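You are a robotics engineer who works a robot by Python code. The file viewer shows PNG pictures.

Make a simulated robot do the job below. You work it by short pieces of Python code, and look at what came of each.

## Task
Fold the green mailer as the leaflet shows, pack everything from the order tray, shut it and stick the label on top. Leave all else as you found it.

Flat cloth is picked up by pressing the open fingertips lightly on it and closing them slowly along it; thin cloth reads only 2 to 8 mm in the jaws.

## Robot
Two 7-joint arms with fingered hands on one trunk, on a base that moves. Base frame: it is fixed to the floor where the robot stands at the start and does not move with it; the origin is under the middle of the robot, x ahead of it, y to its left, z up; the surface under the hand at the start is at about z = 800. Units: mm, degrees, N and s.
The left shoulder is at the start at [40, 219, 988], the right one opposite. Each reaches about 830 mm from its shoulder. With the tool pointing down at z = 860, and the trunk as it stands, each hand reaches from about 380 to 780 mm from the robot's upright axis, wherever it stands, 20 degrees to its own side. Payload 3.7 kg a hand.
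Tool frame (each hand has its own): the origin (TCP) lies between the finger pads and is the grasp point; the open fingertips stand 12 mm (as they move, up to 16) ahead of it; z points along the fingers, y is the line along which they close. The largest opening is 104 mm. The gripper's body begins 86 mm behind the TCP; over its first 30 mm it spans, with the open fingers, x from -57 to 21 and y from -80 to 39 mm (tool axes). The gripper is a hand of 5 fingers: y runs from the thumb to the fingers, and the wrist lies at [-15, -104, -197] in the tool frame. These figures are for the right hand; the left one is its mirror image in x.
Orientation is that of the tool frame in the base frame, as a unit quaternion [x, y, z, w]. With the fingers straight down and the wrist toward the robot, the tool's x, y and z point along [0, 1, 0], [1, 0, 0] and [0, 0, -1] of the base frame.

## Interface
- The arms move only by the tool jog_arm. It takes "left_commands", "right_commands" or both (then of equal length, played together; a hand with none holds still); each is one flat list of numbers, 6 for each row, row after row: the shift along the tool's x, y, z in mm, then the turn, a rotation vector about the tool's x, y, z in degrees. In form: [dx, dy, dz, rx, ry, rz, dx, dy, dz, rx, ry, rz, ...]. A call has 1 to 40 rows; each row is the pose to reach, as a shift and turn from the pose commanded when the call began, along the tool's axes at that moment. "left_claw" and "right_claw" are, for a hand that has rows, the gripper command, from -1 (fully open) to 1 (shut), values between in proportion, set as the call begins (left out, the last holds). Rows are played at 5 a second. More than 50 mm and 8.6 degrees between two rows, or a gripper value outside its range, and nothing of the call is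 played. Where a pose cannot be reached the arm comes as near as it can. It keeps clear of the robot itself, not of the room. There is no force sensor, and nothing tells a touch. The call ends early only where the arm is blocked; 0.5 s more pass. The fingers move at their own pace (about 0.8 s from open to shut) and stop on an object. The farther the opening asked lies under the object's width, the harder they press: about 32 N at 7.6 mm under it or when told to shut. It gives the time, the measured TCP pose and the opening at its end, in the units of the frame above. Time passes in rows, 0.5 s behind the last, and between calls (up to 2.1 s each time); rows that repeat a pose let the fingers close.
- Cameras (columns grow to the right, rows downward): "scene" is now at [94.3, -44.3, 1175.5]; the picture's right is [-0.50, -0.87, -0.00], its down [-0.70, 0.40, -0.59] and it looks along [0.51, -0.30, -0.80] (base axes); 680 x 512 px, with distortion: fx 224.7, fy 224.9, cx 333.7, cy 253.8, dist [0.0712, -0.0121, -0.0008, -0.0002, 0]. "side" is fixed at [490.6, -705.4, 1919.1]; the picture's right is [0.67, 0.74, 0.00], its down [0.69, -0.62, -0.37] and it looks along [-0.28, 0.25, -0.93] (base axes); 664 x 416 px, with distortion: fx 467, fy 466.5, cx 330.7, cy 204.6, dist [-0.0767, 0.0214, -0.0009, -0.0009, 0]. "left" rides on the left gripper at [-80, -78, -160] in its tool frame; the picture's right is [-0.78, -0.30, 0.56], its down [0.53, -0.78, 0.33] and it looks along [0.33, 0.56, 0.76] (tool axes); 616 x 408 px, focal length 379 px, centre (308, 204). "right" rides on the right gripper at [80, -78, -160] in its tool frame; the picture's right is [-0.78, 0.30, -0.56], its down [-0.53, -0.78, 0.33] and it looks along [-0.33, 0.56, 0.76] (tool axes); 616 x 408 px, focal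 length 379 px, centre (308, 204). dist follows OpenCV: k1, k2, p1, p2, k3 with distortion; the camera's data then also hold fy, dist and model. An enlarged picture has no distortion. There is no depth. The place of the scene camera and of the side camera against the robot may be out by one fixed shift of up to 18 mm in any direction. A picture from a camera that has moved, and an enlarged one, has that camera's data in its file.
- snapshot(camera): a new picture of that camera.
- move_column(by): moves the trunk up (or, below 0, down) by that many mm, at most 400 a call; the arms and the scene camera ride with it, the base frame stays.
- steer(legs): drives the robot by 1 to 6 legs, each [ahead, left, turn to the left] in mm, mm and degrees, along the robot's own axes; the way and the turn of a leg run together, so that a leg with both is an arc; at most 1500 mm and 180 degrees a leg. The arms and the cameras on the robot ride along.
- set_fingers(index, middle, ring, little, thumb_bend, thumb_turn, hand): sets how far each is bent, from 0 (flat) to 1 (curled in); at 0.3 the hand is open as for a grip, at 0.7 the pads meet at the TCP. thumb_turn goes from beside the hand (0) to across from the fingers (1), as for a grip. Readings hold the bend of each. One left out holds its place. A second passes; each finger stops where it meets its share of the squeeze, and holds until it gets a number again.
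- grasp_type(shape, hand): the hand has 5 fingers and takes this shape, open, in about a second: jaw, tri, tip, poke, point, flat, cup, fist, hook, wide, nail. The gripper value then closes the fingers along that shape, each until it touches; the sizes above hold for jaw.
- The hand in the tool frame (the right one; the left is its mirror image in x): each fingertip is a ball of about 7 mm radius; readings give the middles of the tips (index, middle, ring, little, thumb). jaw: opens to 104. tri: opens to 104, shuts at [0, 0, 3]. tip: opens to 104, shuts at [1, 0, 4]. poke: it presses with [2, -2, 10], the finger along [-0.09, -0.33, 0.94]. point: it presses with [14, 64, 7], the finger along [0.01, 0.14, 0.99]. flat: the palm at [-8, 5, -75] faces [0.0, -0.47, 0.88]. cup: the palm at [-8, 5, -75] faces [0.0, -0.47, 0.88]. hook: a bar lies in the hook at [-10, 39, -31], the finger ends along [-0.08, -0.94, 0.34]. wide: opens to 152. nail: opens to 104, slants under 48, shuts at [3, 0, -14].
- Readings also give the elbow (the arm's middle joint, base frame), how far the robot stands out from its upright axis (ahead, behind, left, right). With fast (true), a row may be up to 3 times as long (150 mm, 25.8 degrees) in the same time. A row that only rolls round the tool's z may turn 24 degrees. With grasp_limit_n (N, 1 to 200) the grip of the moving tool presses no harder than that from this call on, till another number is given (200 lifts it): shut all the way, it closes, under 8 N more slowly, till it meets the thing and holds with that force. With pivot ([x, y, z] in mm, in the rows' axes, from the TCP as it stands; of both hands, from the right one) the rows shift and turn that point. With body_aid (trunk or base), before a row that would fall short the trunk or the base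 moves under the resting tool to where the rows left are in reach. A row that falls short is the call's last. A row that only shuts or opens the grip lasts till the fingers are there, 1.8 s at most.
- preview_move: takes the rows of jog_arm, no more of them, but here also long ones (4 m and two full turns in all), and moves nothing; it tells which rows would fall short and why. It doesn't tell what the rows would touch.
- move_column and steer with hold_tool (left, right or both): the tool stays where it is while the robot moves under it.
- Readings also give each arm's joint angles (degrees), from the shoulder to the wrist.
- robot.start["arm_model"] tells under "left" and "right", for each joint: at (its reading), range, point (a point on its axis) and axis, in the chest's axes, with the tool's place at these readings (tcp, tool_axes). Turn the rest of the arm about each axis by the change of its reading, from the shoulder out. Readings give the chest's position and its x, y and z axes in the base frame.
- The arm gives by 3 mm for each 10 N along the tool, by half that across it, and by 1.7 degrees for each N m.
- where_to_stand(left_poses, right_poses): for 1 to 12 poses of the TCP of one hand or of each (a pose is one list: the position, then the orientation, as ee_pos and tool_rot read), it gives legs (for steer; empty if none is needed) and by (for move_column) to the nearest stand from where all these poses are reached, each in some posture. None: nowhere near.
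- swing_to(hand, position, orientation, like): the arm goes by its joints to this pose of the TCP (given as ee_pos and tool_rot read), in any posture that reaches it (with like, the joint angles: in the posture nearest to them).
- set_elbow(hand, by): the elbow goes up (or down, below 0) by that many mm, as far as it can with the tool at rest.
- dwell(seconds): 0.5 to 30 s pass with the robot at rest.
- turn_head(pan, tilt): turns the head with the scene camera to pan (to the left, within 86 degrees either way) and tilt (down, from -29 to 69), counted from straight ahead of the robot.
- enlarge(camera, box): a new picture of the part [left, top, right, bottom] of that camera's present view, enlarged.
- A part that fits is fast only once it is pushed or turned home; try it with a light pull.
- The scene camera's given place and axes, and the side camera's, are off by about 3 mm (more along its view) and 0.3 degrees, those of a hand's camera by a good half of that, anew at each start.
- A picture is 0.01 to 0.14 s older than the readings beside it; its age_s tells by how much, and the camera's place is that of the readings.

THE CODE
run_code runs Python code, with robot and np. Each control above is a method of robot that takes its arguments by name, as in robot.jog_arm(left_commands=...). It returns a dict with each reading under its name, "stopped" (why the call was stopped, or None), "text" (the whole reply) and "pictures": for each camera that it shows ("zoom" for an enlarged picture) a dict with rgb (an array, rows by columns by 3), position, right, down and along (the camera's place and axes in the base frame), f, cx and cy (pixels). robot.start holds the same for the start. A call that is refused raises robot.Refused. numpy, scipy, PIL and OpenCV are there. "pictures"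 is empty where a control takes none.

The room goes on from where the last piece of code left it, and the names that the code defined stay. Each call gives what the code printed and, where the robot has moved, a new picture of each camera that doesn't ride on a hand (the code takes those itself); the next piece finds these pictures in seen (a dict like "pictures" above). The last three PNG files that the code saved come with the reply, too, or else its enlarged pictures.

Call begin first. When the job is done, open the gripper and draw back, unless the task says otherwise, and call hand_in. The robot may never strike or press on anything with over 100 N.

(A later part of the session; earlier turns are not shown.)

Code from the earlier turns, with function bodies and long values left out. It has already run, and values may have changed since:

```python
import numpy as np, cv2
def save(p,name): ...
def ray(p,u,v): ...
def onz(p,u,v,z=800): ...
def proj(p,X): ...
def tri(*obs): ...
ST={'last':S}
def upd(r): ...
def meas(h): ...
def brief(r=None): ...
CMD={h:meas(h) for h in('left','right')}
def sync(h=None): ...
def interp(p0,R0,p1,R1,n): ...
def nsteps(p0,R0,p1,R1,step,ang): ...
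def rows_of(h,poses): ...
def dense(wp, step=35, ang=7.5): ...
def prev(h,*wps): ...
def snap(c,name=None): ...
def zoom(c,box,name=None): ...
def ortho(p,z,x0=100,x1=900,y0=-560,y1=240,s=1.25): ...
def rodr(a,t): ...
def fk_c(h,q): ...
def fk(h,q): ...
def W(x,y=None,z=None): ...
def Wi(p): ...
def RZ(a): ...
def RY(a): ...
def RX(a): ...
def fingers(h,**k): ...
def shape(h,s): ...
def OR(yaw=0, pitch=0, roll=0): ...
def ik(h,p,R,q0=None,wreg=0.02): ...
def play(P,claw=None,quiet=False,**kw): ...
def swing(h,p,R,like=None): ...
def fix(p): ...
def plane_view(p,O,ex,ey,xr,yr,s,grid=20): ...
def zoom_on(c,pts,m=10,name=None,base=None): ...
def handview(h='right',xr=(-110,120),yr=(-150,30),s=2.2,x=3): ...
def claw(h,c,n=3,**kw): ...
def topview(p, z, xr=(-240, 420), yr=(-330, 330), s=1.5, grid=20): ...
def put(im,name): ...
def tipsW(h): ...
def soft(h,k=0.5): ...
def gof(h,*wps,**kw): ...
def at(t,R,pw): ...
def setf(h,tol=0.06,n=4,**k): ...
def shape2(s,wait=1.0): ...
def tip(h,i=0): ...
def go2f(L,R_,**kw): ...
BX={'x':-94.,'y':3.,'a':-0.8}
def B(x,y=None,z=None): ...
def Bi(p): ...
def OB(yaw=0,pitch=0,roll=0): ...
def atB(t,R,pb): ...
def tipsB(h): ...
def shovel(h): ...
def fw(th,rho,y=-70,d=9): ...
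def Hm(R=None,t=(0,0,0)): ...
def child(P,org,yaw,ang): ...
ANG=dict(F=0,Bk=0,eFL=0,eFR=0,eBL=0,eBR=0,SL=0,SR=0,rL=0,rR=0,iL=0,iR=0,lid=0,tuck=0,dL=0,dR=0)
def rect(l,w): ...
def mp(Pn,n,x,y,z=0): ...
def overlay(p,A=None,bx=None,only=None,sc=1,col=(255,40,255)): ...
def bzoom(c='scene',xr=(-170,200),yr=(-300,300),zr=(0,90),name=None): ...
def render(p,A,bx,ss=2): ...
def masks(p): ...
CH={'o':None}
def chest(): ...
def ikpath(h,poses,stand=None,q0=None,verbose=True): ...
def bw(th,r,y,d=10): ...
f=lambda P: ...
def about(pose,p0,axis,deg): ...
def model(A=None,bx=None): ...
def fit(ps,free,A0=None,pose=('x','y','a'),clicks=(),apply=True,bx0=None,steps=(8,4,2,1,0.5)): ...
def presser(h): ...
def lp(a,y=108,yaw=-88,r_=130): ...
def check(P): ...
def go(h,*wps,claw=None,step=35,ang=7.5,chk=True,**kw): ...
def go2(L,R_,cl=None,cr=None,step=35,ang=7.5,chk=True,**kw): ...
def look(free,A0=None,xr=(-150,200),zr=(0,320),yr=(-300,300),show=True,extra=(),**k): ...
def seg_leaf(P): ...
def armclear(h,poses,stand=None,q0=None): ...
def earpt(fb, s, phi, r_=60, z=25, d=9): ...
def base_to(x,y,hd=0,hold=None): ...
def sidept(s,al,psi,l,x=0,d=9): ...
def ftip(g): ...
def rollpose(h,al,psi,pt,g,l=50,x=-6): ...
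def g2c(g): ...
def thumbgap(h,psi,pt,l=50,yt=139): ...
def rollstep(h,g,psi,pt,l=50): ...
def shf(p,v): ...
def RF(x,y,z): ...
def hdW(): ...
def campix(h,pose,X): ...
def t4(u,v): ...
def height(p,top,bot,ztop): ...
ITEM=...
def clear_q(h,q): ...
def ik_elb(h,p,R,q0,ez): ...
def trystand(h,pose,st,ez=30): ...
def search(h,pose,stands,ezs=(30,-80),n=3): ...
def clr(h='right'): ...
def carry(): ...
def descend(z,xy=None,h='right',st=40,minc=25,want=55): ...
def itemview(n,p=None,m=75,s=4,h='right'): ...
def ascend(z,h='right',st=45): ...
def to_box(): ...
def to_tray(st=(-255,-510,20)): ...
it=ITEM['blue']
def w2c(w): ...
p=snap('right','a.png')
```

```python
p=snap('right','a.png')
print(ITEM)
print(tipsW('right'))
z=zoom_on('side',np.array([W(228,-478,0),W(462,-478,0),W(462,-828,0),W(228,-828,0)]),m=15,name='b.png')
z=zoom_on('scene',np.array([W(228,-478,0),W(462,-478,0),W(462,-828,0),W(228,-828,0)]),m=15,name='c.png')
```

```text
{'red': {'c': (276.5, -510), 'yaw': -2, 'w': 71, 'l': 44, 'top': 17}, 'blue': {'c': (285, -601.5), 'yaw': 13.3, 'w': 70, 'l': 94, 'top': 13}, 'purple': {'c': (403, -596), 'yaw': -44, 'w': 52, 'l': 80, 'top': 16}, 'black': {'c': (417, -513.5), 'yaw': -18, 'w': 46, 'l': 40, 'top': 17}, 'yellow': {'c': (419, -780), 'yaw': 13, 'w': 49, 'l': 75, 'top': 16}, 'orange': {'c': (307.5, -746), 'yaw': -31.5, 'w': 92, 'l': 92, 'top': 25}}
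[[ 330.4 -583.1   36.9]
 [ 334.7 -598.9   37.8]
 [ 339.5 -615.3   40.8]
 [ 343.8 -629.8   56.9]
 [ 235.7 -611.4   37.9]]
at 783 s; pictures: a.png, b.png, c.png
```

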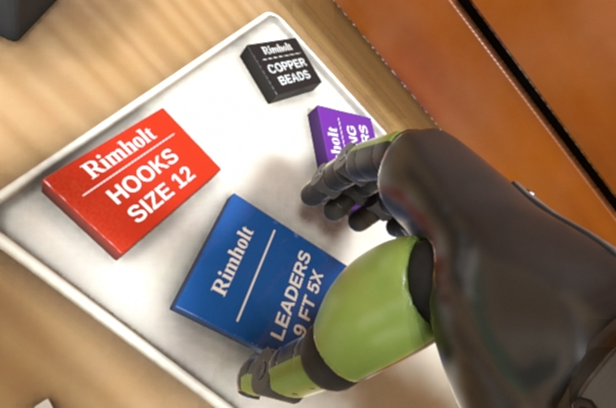

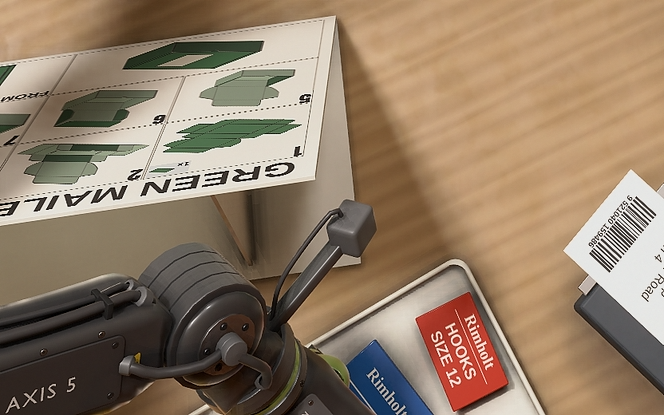

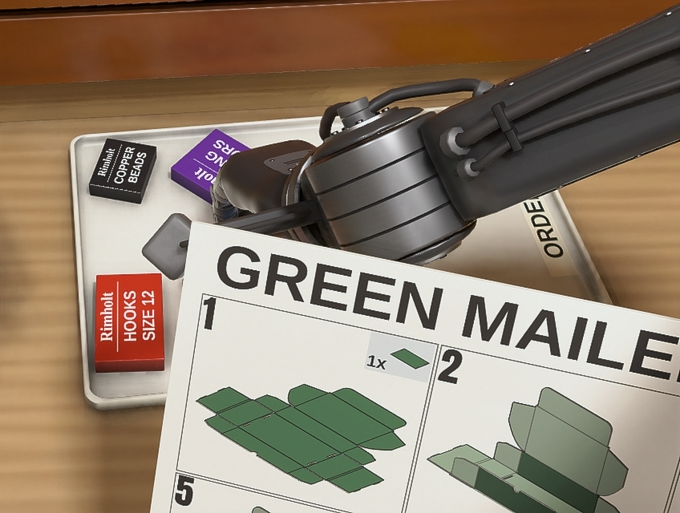

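```python
put(itemview('blue',p,m=80,s=5),'a.png')
put(topview(p,10,(205,365),(-680,-480),5,10),'b.png')
```

```text
at 783 s; pictures: a.png, b.png
```

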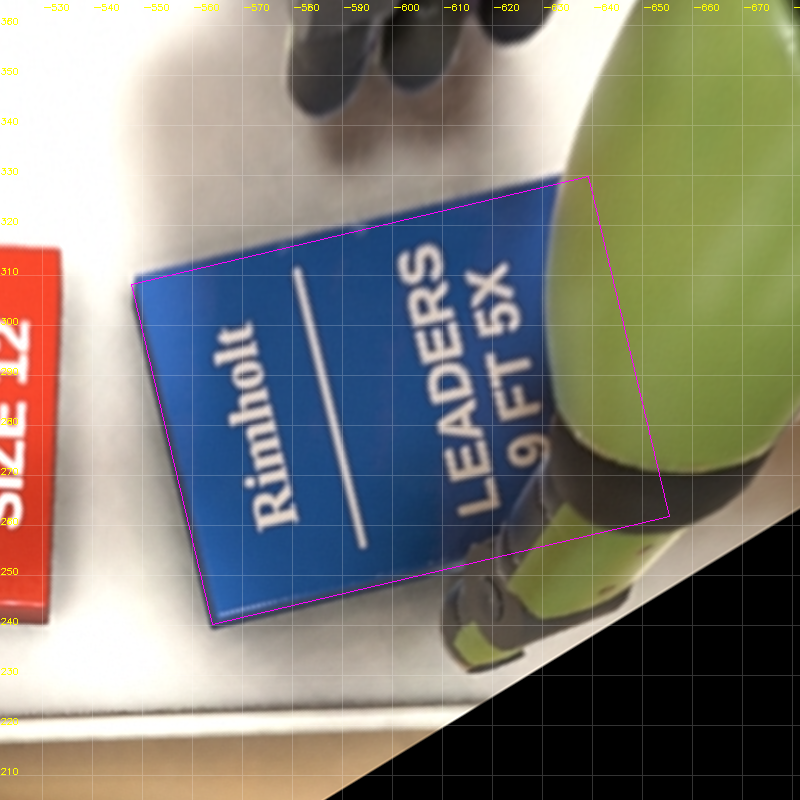

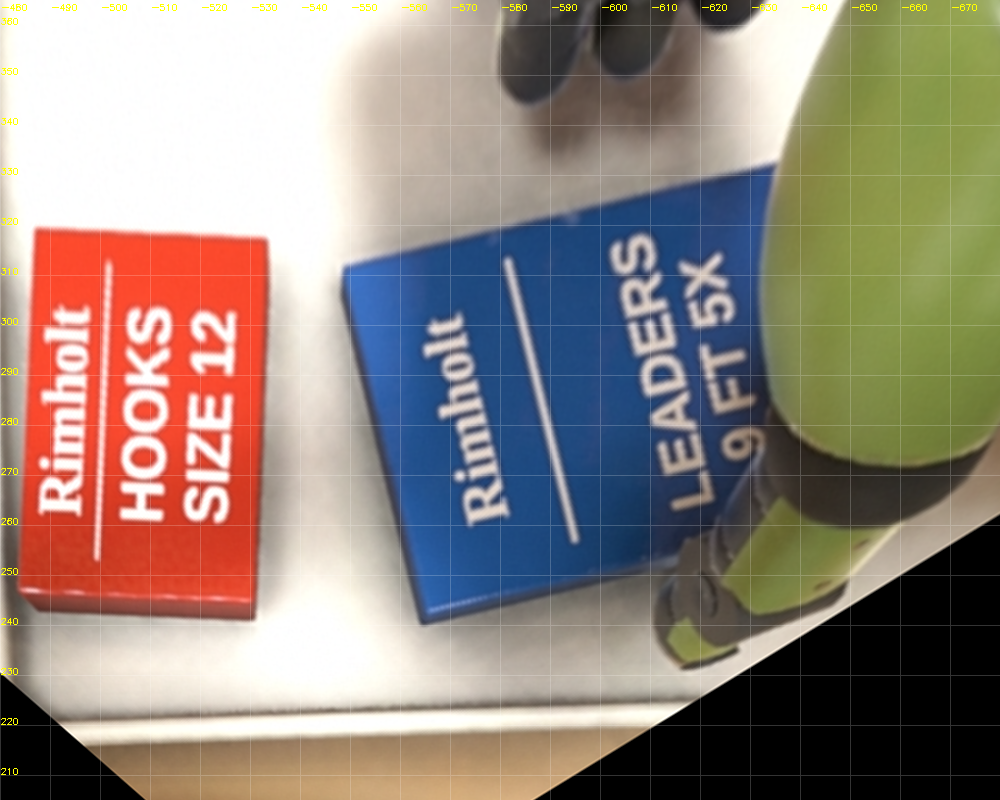

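```python
r=gof('right',(W(286.5,-600,25),None),step=8,quiet=True); clr()
r=gof('right',(W(286.5,-600,14.5),None),step=5,quiet=True); clr()
print(Wi(meas('right')[0]),tipsW('right'))
snap('right','a.png')
r=claw('right',1,n=6,grasp_limit_n=12); print(r['right_width'],tipsW('right'))
snap('right','b.png')
```

```text
leaflet clearance 20 (wrist) elbow [ 130. -860.  405.] wrist [ 184. -637.  223.]
  leaflet clearance 27 (wrist) elbow [ 127. -864.  391.] wrist [ 185. -639.  212.]
[ 286.6 -599.4   15.6] [[ 332.3 -582.3   11.7]
 [ 336.6 -598.1   12.6]
 [ 341.4 -614.5   15.6]
 [ 345.6 -628.9   31.8]
 [ 237.5 -610.6   12.5]]
62.2 [[ 320.9 -584.3   12.1]
 [ 326.1 -600.4   12. ]
 [ 330.5 -616.8   13.5]
 [ 327.8 -632.2   27. ]
 [ 245.1 -609.4   10.9]]
at 786 s; pictures: scene, side, a.png, b.png
```

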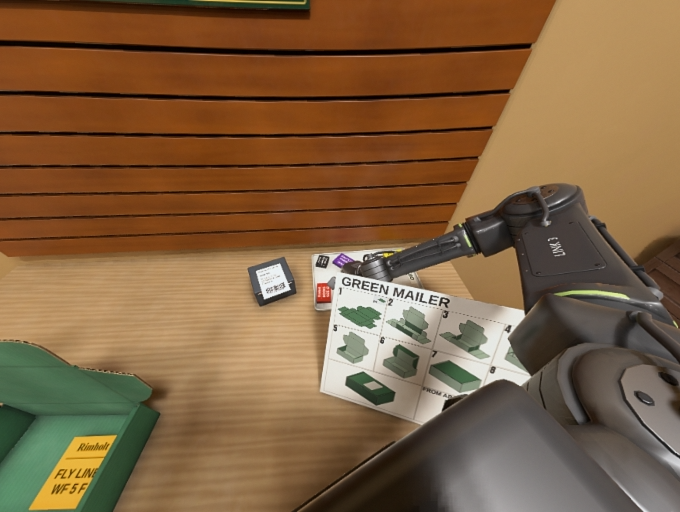

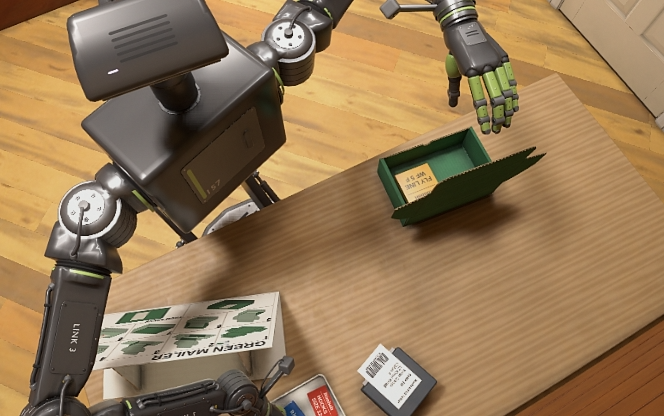

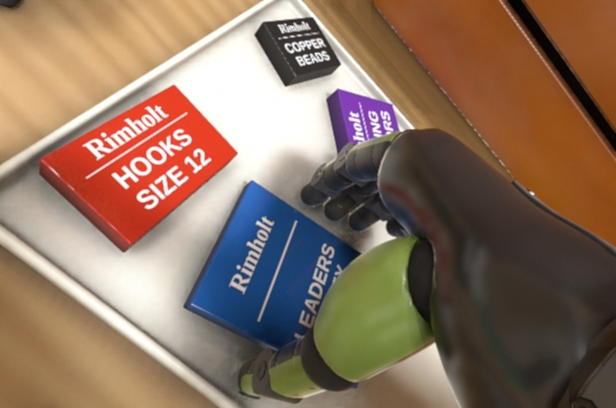

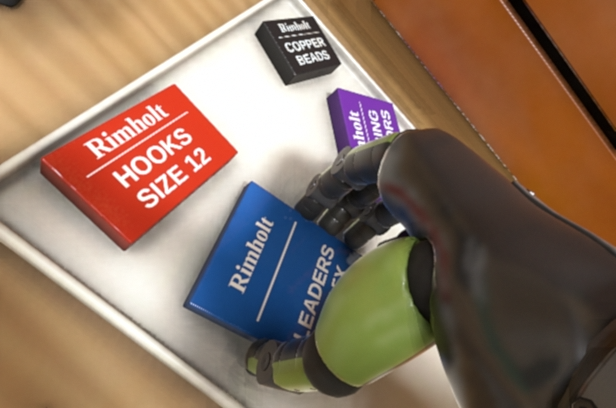

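```python
r=gof('right',(W(286.5,-600,36),None),step=6,quiet=True); clr(); print(r['right_width'],tipsW('right'))
snap('right','a.png')
```

```text
leaflet clearance 18 (wrist) elbow [ 120. -874.  394.] wrist [ 185. -638.  232.]
62.2 [[ 320.  -586.5   31.6]
 [ 325.2 -602.6   31.6]
 [ 329.7 -619.    33.1]
 [ 326.9 -634.3   46.6]
 [ 244.3 -611.6   30.3]]
at 787 s; pictures: scene, side, a.png
```

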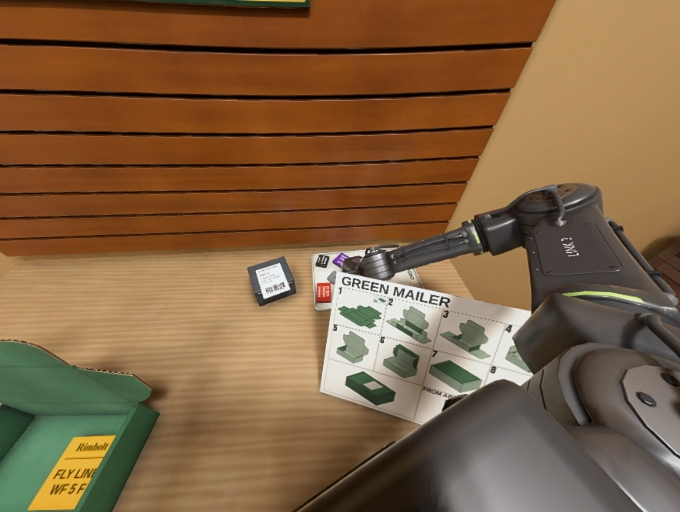

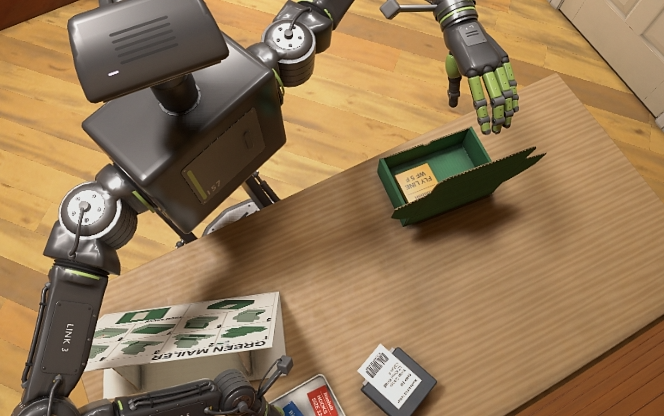

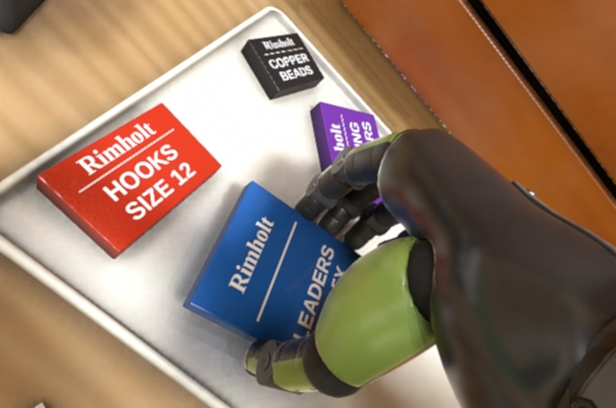

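```python
r=gof('right',(W(340,-600,42),None),step=12,quiet=True); clr(); print(r['right_width'])
ascend(380,st=80)
snap('right','a.png')
to_box()
snap('right','b.png')
```

```text
leaflet clearance 66 (wrist) elbow [ 131. -858.  399.] wrist [ 240. -637.  239.]
62.2
  leaflet clearance 71 (cam) elbow [ 120. -878.  437.] wrist [ 242. -638.  320.]
  leaflet clearance 118 (cam) elbow [ 107. -891.  466.] wrist [ 241. -638.  400.]
  leaflet clearance 149 (upper) elbow [  98. -894.  492.] wrist [ 239. -637.  480.]
  leaflet clearance 165 (upper) elbow [  93. -889.  519.] wrist [ 241. -638.  559.]
  leaflet clearance 168 (upper) elbow [  93. -885.  525.] wrist [ 241. -637.  578.]
w 62.2
right W [ 229.7 -538.9  392.9] err [ 0.5 -0.9  0.6] rot err 0.5 w 62.9 elb [  87.1 -885.8  538.4] q [ 131   58 -104  119   90  -75   52]
  leaflet clearance 175 (upper) elbow [  85. -884.  541.] wrist [ 147. -602.  591.]
base W [-519.3  -54. ] 10.7 None []
w 62.6
at 803 s; pictures: scene, side, a.png, b.png
```

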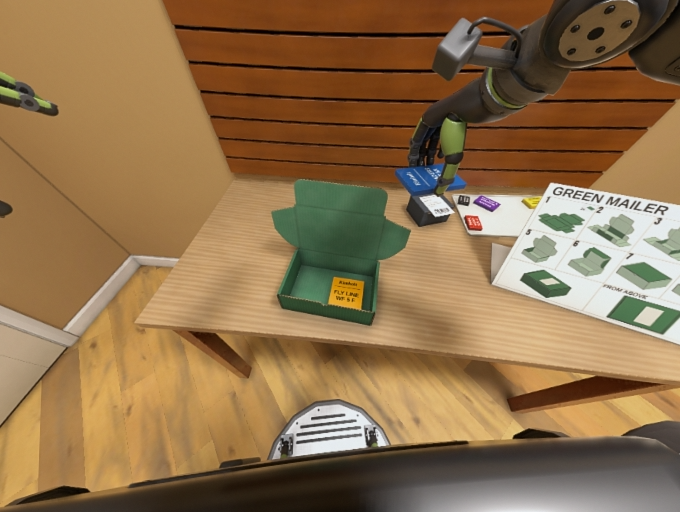

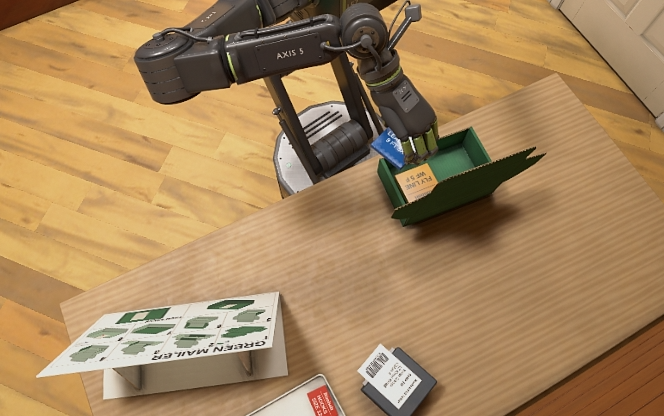

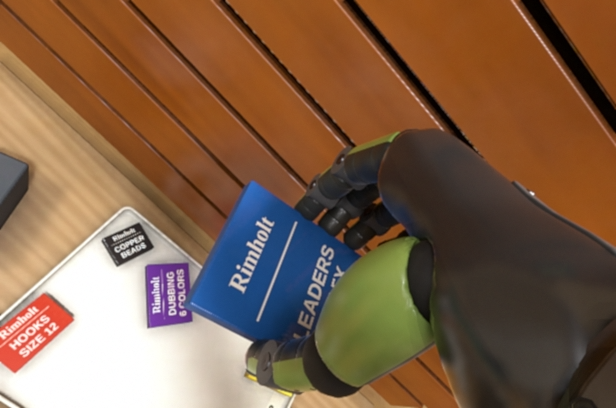

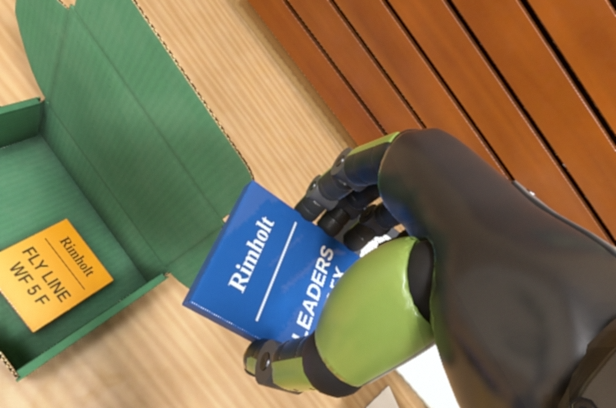

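```python
r=gof('right',(B(-30,55,370),OB(3,0)),step=25)
r=gof('right',(B(-15,55,200),OB(1,0)),step=25)
r=gof('right',(B(0,55,110),OB(0,0)),step=20)
p=snap('right','a.png')
```

```text
right W [-90.6  50.  367.7] err [ 0.1 -1.3 -2.3] rot err 0.2 w 62.6 elb [-190.1 -250.9  612.6] q [ 129   10 -103  102   90  -85  103]
right W [-76.   50.1 200.7] err [-0.2  0.4  0.7] rot err 0.6 w 62.2 elb [-149.7 -217.8  537.4] q [ 113    5 -117  106   71  -76  120]
right W [-60.1  48.1 110. ] err [ 0.8 -0.1  0. ] rot err 0.2 w 62.2 elb [-130.4 -214.5  440.1] q [  96    5 -117  100   56  -79  121]
at 810 s; pictures: scene, side, a.png
```

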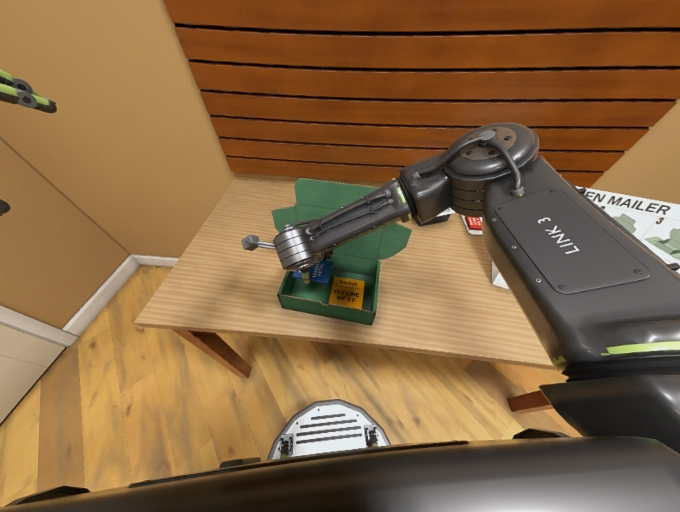

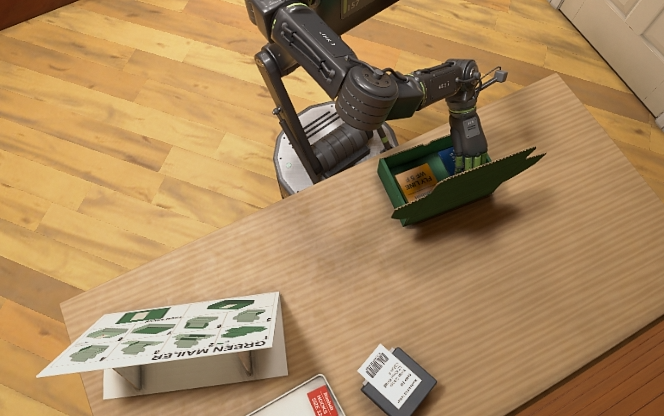

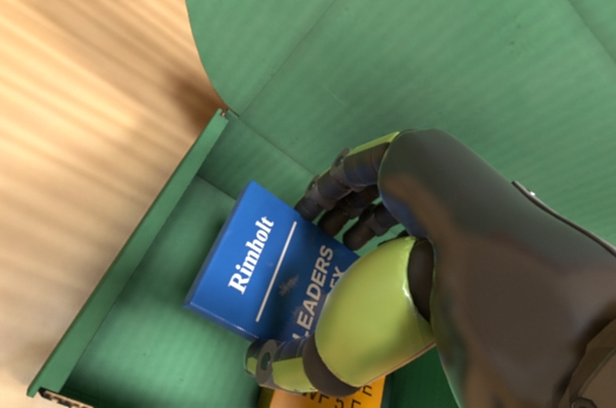

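```python
put(overlay(p,ANG,BX),'a.png')
r=gof('right',(B(0,56,38),None),step=15)
p=snap('right'); put(overlay(p,ANG,BX),'b.png')
```

```text
right W [-60.4  46.7  37.1] err [ 0.3 -2.5 -0.9] rot err 0.1 w 62.2 elb [-130.7 -218.6  369.9] q [  82    6 -116   93   44  -79  120]
at 812 s; pictures: scene, side, a.png, b.png
```

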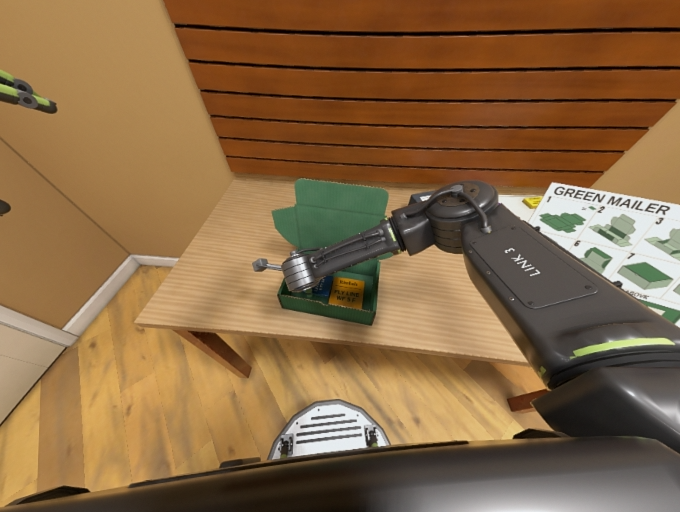

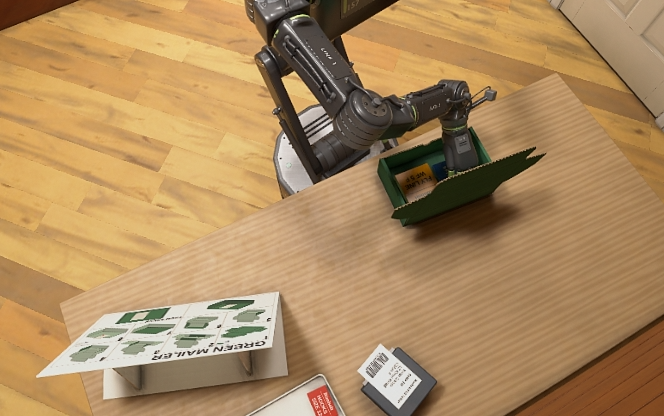

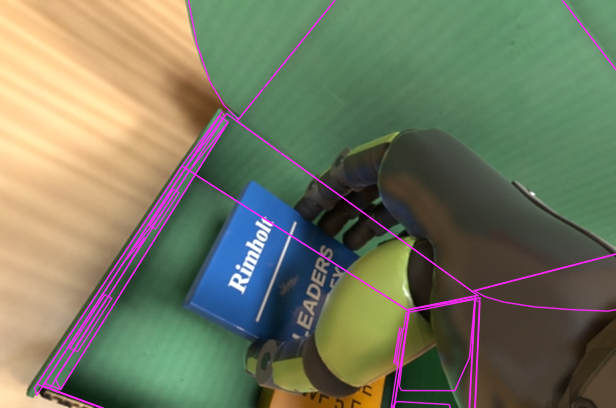

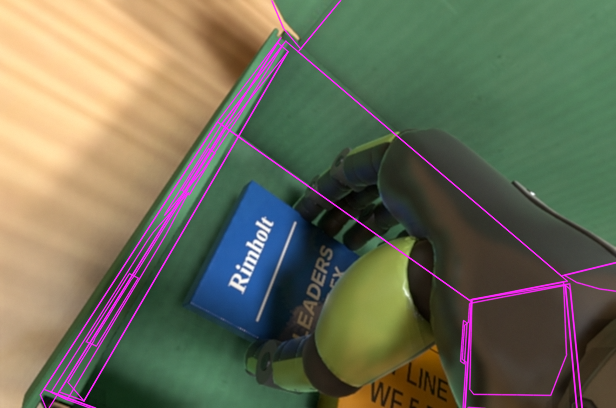

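```python
r=gof('right',(B(0,60,25),None),step=8)
r=gof('right',(B(0,60,15.5),None),step=5)
print(Bi(meas('right')[0]))
r=claw('right',w2c(84),n=5); print(r['right_width'])
snap('right','a.png')
r=gof('right',(B(0,60,120),None),step=20)
snap('right','b.png')
r=gof('right',(B(-40,30,230),None),step=25)
snap('right','c.png')
```

```text
right W [-59.1  52.4  25.4] err [ 1.3 -0.8  0.4] rot err 0.1 w 62.2 elb [-134.5 -210.7  359. ] q [  81    4 -117   90   43  -78  120]
right W [-60.1  52.8  16.7] err [ 0.3 -0.4  1.2] rot err 0.0 w 62.2 elb [-136.3 -210.8  352.1] q [  80    4 -117   90   42  -78  120]
[ 0.3 59.7 16.7]
84.1
right W [-62.8  53.8 118.6] err [-2.4  0.6 -1.4] rot err 0.1 w 84.1 elb [-125.5 -224.6  416.7] q [  91    7 -110   99   52  -85  117]
right W [-104.    28.8  230.3] err [-0.8  1.4  0.3] rot err 0.1 w 84.1 elb [-128.9 -251.8  483. ] q [101  13 -99 114  64 -96 118]
at 818 s; pictures: scene, side, a.png, b.png, c.png
```

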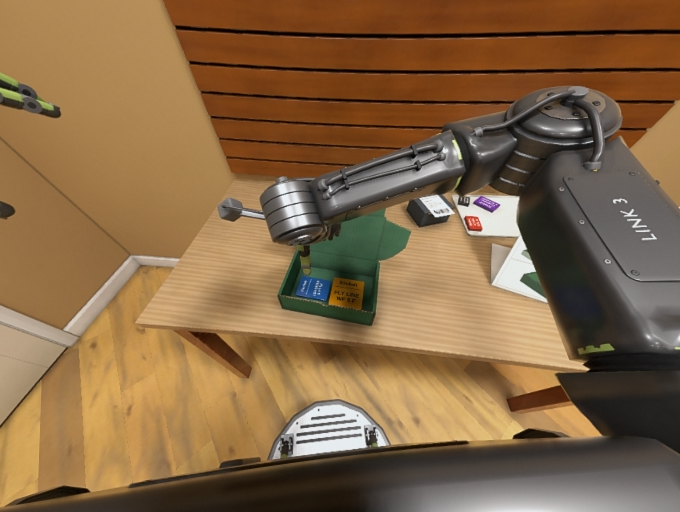

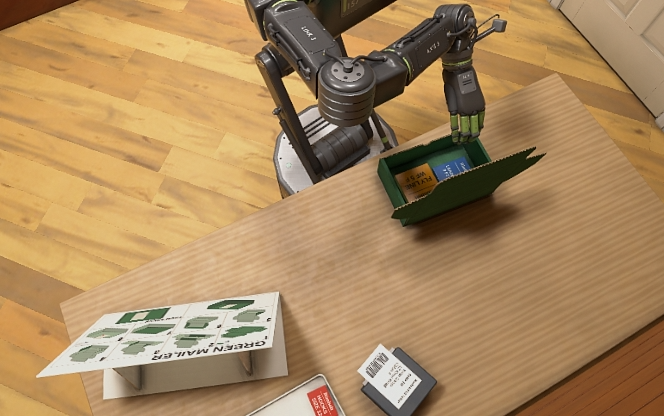

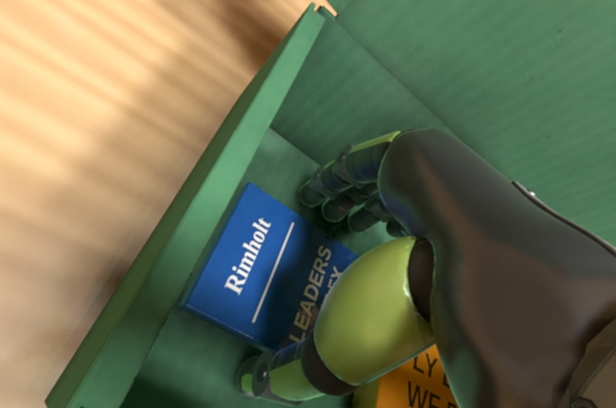

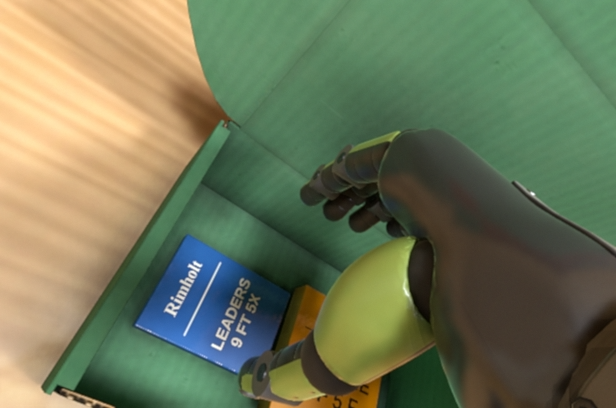

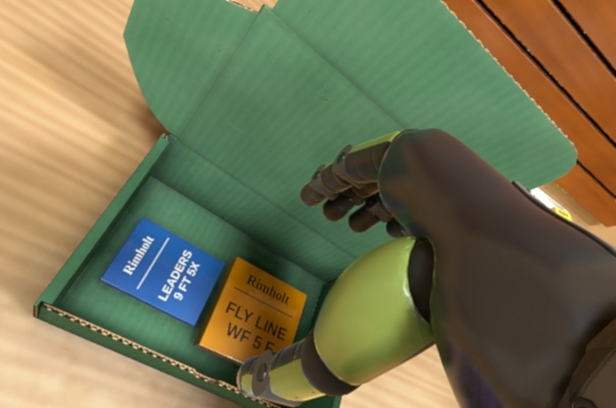

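```python
stands=[(-255,y,hd) for y in (-380,-440,-510,-580) for hd in (0,20,32)]
for n,yaws in [('purple',(-44,-30)),('black',(-18,72)),('yellow',(13,)),('red',(-2,88))]:
    for yw in yaws:
        for pitch in (0,):
            print(n,yw,pitch); c=ITEM[n]['c']; search('right',(W(c[0],c[1],15),OR(yw,pitch)),stands)
```

```text
purple -44 0
Traceback (most recent call last):
  File "code93", line 6, in search
    q,e,d,k,w=trystand(h,pose,st,ez)
              ~~~~~~~~^^^^^^^^^^^^^^
  File "code92", line 18, in trystand
    q,e=ik_elb(h,*pose,np.array([100,30,-100,60,80,-60,30.]),ez); d,k,w=clear_q(h,q); return q,e,d,k,w
        ~~~~~~^^^^^^^^^^^^^^^^^^^^^^^^^^^^^^^^^^^^^^^^^^^^^^^^^^
  File "code92", line 11, in ik_elb
    c,C=chest(); pc=C.T@(np.array(p)-c); Rc=C.T@R.as_matrix(); rg=np.array(AM[h]['range']); q0=np.clip(q0,rg[:,0]+4.1,rg[:,1]-4.1)
        ~~~~~^^
  File "code38", line 11, in chest
    x,y,hd,z=CH['o']; return W(x,y,z),(RW*RZ(hd)).as_matrix()
    ^^^^^^^^
ValueError: not enough values to unpack (expected 4, got 3)
at 818 s; pictures: none, as the robot has not moved
```

```python
CH['o']=None
print(Wi(chest()[0]))
stands=[(-255,y,hd,430) for y in (-380,-440,-510,-580) for hd in (0,20,32)]
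for n,yaws in [('purple',(-44,-30)),('black',(-18,72)),('yellow',(13,)),('red',(-2,88))]:
    for yw in yaws:
        for pitch in (0,):
            print(n,yw,pitch); c=ITEM[n]['c']; search('right',(W(c[0],c[1],15),OR(yw,pitch)),stands)
```

```text
[-521.1  -50.7  422.4]
purple -44 0
    (100, 'fore', (-255, -510, 32, 430), [93, 39, -143, 79, 66, -61, 134], [210.0, -700.0, 429.0])
    (100, 'fore', (-255, -580, 32, 430), [91, 28, -143, 71, 74, -62, 133], [209.0, -708.0, 423.0])
    (96, 'fore', (-255, -440, 32, 430), [94, 50, -143, 83, 58, -59, 132], [199.0, -691.0, 430.0])
purple -30 0
    (101, 'fore', (-255, -580, 32, 430), [93, 32, -143, 77, 63, -56, 129], [211.0, -731.0, 429.0])
    (100, 'fore', (-255, -510, 32, 430), [94, 44, -143, 84, 55, -55, 128], [207.0, -725.0, 432.0])
    (93, 'fore', (-255, -440, 32, 430), [95, 55, -143, 87, 48, -53, 125], [191.0, -715.0, 431.0])
black -18 0
    (88, 'fore', (-255, -510, 32, 430), [93, 33, -143, 76, 58, -49, 120], [211.0, -667.0, 428.0])
    (86, 'fore', (-255, -440, 32, 430), [94, 44, -143, 82, 50, -48, 120], [206.0, -660.0, 431.0])
    (84, 'fore', (-255, -580, 32, 430), [90, 22, -143, 66, 68, -50, 117], [203.0, -674.0, 418.0])
black 72 0
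    (86, 'upper', (-255, -510, 32, 430), [83, 47, -128, 58, 160, -28, -74], [201.0, -742.0, 390.0])
    (85, 'upper', (-255, -580, 32, 430), [82, 37, -129, 52, 160, -26, -67], [207.0, -758.0, 384.0])
    (82, 'upper', (-255, -440, 32, 430), [81, 55, -125, 59, 160, -32, -81], [187.0, -717.0, 390.0])
yellow 13 0
    (108, 'upper', (-255, -580, 32, 430), [95, 70, -143, 82, 39, -17, 82], [152.0, -928.0, 426.0])
    (107, 'upper', (-255, -580, 20, 430), [92, 49, -143, 73, 53, -14, 75], [140.0, -913.0, 423.0])
    (106, 'upper', (-255, -510, 32, 430), [94, 77, -143, 77, 58, -10, 57], [128.0, -888.0, 422.0])
red -2 0
    (-8, 'wrist', (-255, -510, 20, 430), [74, 37, -110, 100, 30, -70, 108], [153.0, -780.0, 350.0])
    (-8, 'wrist', (-255, -510, 32, 430), [94, 41, -143, 109, 32, -62, 134], [209.0, -710.0, 434.0])
    (-8, 'wrist', (-255, -510, 32, 430), [68, 53, -106, 109, 26, -74, 113], [181.0, -781.0, 350.0])
red 88 0
    (62, 'cam', (-255, -380, 20, 430), [92, 55, -138, 82, 160, -29, -95], [125.0, -740.0, 422.0])
    (62, 'cam', (-255, -380, 32, 430), [96, 74, -143, 91, 153, -27, -94], [137.0, -748.0, 426.0])
    (62, 'cam', (-255, -440, 20, 430), [91, 47, -138, 83, 160, -24, -89], [145.0, -762.0, 422.0])
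at 818 s; pictures: none, as the robot has not moved
```

```python
to_tray((-255,-510,28))
it=ITEM['purple']
r=gof('right',(W(it['c'][0]-15,it['c'][1]+10,330),OR(it['yaw'],0)),claw=w2c(72),step=25); clr()
descend(150,xy=it['c'],st=60)
p=snap('right','a.png'); put(itemview('purple',p),'b.png')
```

```text
right W [-103.3   27.   383.1] err [ 0.3 -1.1 -1.9] rot err 0.1 w 84.1 elb [-164.  -269.4  579. ] q [ 120   14  -90  106   84 -100  105]
right W [ -51.4 -169.5  387.1] err [-0.7 -0.6 -2.2] rot err 0.0 w 84.1 elb [-231.7 -488.7  499. ] q [115  59 -86 120  85 -83  52]
base W [-252.2 -514.7] 27.8 None []
  leaflet clearance 148 (upper) elbow [ 147. -839.  501.] wrist [ 152. -558.  585.]
right W [ 387.3 -584.8  327.8] err [-0.7  1.2 -2.2] rot err 0.4 w 72.4 elb [ 171.5 -788.1  493.1] q [ 109   48  -99   89   67 -108  104]
  leaflet clearance 144 (upper) elbow [ 173. -784.  493.] wrist [ 300. -522.  528.]
  leaflet clearance 129 (upper) elbow [ 176. -792.  466.] wrist [ 316. -534.  470.]
  leaflet clearance 115 (upper) elbow [ 179. -791.  444.] wrist [ 315. -533.  409.]
  leaflet clearance 104 (upper) elbow [ 183. -783.  421.] wrist [ 316. -532.  349.]
at [ 402.3 -594.9  149.7] [  90.   49. -104.   87.   56.  -90.  114.]
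at 834 s; pictures: scene, side, a.png, b.png
```

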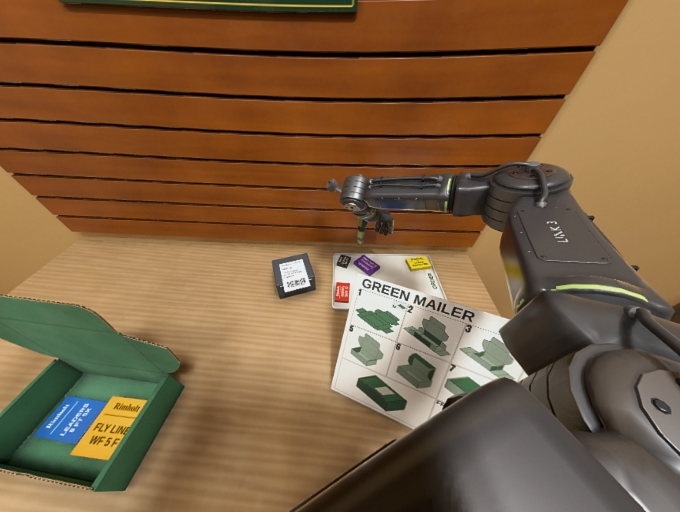

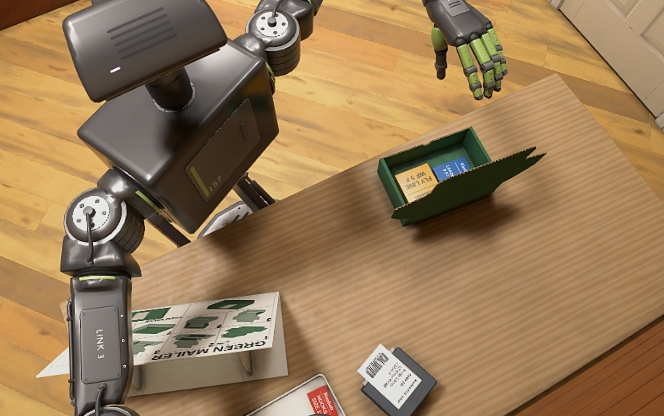

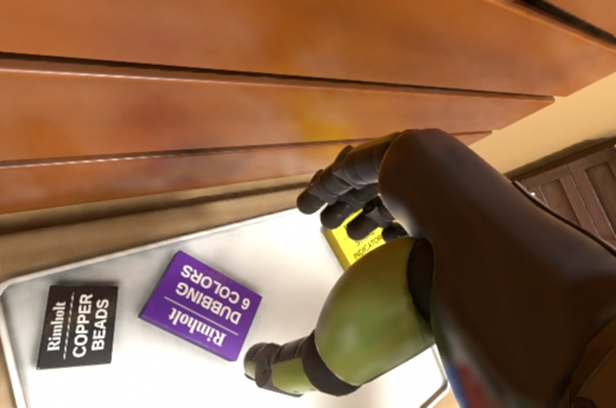

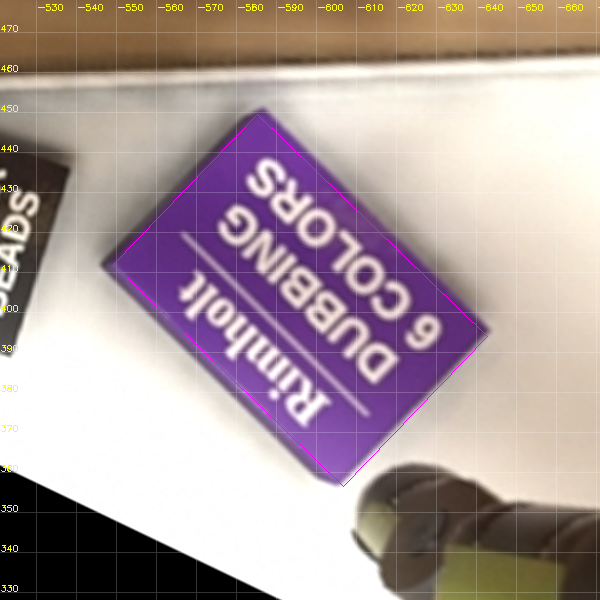

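```python
descend(45,xy=(403.5,-595.5),st=55)
p=snap('right'); put(itemview('purple',p),'a.png')
r=gof('right',(W(403.5,-595.5,24),None),step=8,quiet=True)
r=gof('right',(W(403.5,-595.5,15),None),step=5)
r=claw('right',1,n=6,grasp_limit_n=12); print(r['right_width'],tipsW('right'))
r=gof('right',(W(403.5,-595.5,45),None),step=8); print(r['right_width'])
snap('right','b.png')
```

```text
leaflet clearance 87 (upper) elbow [ 184. -774.  395.] wrist [ 317. -533.  295.]
  leaflet clearance 70 (upper) elbow [ 184. -760.  372.] wrist [ 318. -533.  243.]
at [ 404.8 -595.1   45.2] [  78.   44. -106.   78.   51.  -80.  119.]
right W [ 402.9 -595.6   15.9] err [-0.6 -0.1  0.9] rot err 0.1 w 72.4 elb [ 184.1 -752.6  355.6] q [  74   42 -106   74   49  -77  120]
50.9 [[ 429.1 -613.8   12.3]
 [ 418.1 -626.5   12.4]
 [ 406.3 -638.2   16.5]
 [ 393.  -645.7   28.5]
 [ 378.7 -572.    13.7]]
right W [ 403.3 -596.2   46. ] err [-0.2 -0.7  1. ] rot err 0.1 w 48.2 elb [ 184.3 -763.8  370.7] q [  78   44 -106   78   50  -80  119]
48.2
at 841 s; pictures: scene, side, a.png, b.png
```

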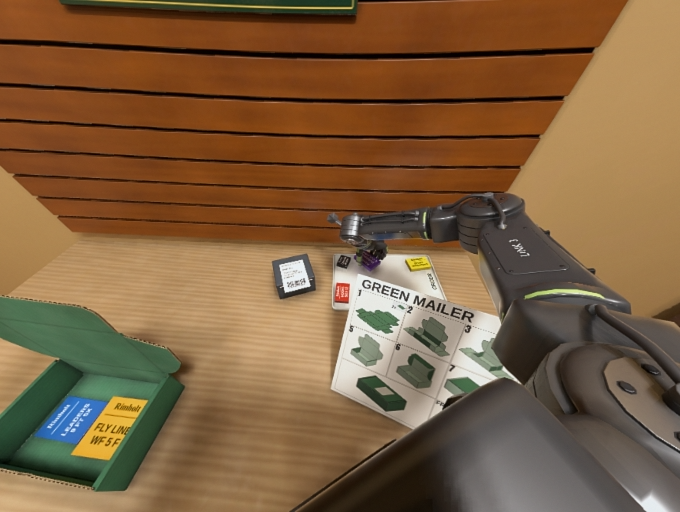

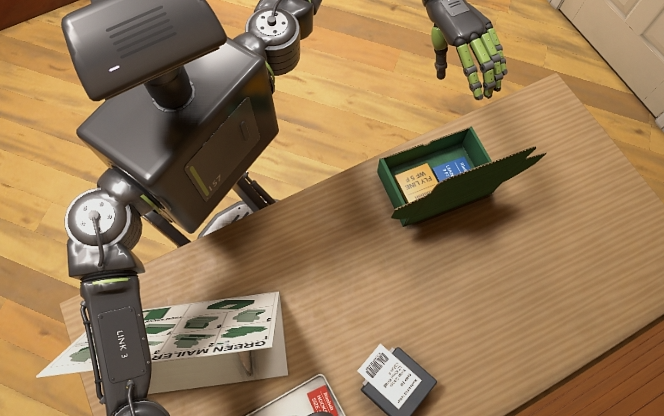

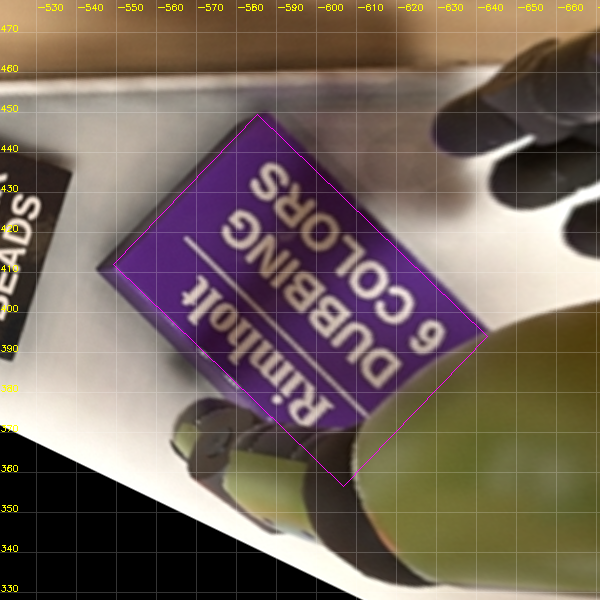

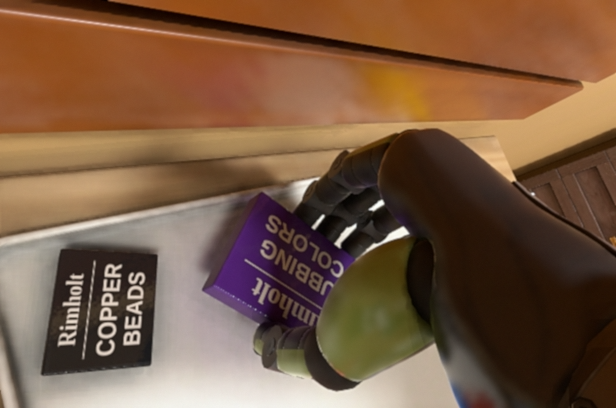

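```python
ascend(160,st=60)
r=gof('right',(W(370,-580,250),OR(-10,0)),step=20); clr()
ascend(385,st=70)
to_box()
r=gof('right',(B(-30,52,370),OB(3,0)),step=25)
r=gof('right',(B(-15,52,200),OB(1,0)),step=25)
r=gof('right',(B(0,54,110),OB(0,0)),step=20)
r=gof('right',(B(0,56,50),None),step=15)
p=snap('right'); put(overlay(p,ANG,BX),'b.png')
```

```text
leaflet clearance 92 (upper) elbow [ 184. -775.  402.] wrist [ 318. -533.  304.]
  leaflet clearance 105 (upper) elbow [ 182. -784.  423.] wrist [ 318. -532.  359.]
w 48.1
right W [ 369.5 -579.5  249.2] err [-0.5  0.5 -0.8] rot err 0.3 w 47.0 elb [ 150.9 -849.9  452.7] q [100  61 -99 106  58 -84  85]
  leaflet clearance 124 (upper) elbow [ 153. -847.  455.] wrist [ 262. -574.  448.]
  leaflet clearance 139 (upper) elbow [ 151. -844.  480.] wrist [ 261. -574.  519.]
  leaflet clearance 152 (upper) elbow [ 151. -835.  504.] wrist [ 262. -576.  584.]
w 47.1
right W [ 225.9 -484.2  392.5] err [ 0.2  1.2 -2.7] rot err 0.1 w 47.1 elb [ 147.6 -843.1  503.5] q [114  59 -84 120  84 -84  53]
  leaflet clearance 154 (upper) elbow [ 147. -841.  505.] wrist [ 149. -560.  592.]
base W [-536.3  -42.9] 9.8 None []
w 47.1
right W [-94.3  47.  371.4] err [-3.2 -1.2  1.4] rot err 0.3 w 47.1 elb [-167.8 -258.7  559.3] q [115  13 -90 103  79 -98 100]
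right W [-75.5  45.6 200.8] err [ 0.7 -1.1  0.8] rot err 0.4 w 47.1 elb [-140.2 -246.9  471. ] q [  99   12 -104  105   60  -88  112]
right W [-60.3  45.5 108.4] err [ 0.7 -1.7 -1.6] rot err 0.2 w 47.1 elb [-142.2 -232.   419.6] q [  90    9 -112   98   50  -81  116]
right W [-61.4  51.3  48.6] err [-0.6  2.1 -1.4] rot err 0.1 w 46.8 elb [-146.  -214.6  381.9] q [  83    6 -116   92   45  -77  118]
at 864 s; pictures: scene, side, b.png
```

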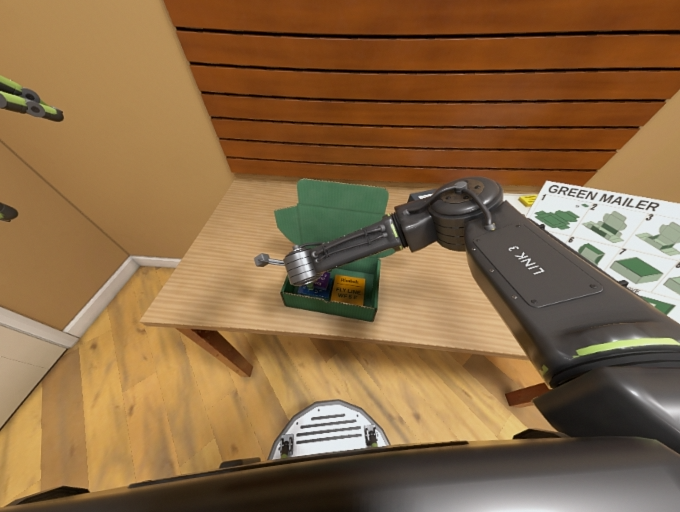

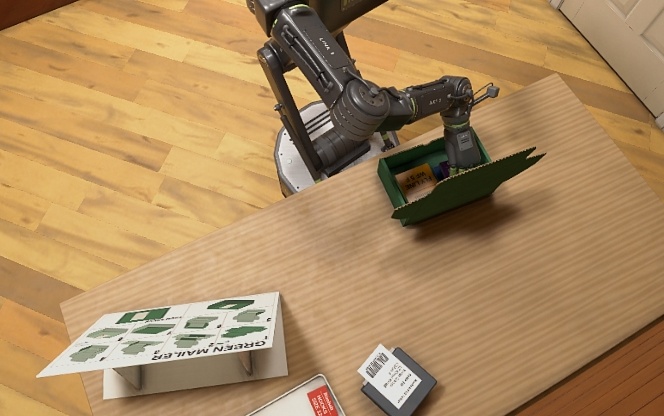

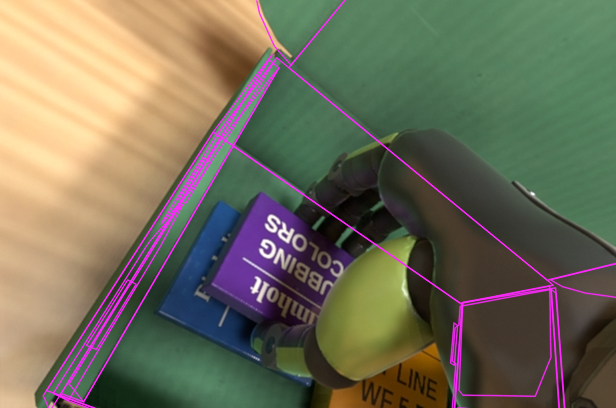

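```python
r=gof('right',(B(0,56,35),None),step=8,quiet=True)
r=gof('right',(B(0,56,27),None),step=4)
snap('right','a.png')
r=claw('right',w2c(66),n=5); print(r['right_width'])
snap('right','b.png')
r=gof('right',(B(0,56,120),None),step=20)
r=gof('right',(B(-40,30,230),None),step=25)
snap('right','c.png')
```

```text
right W [-59.3  48.1  25.9] err [ 1.5 -1.1 -1.1] rot err 0.1 w 47.3 elb [-148.6 -214.1  363.3] q [  80    6 -117   90   43  -76  118]
66.7
right W [-59.8  48.7 119.7] err [ 1.  -0.6 -0.3] rot err 0.1 w 66.7 elb [-139.8 -227.5  424.7] q [  90    9 -111   98   51  -82  115]
right W [-104.5   26.4  231. ] err [-1.3 -1.   1. ] rot err 0.0 w 66.7 elb [-147.5 -260.3  494.5] q [ 102   14 -102  114   64  -93  116]
at 870 s; pictures: scene, side, a.png, b.png, c.png
```

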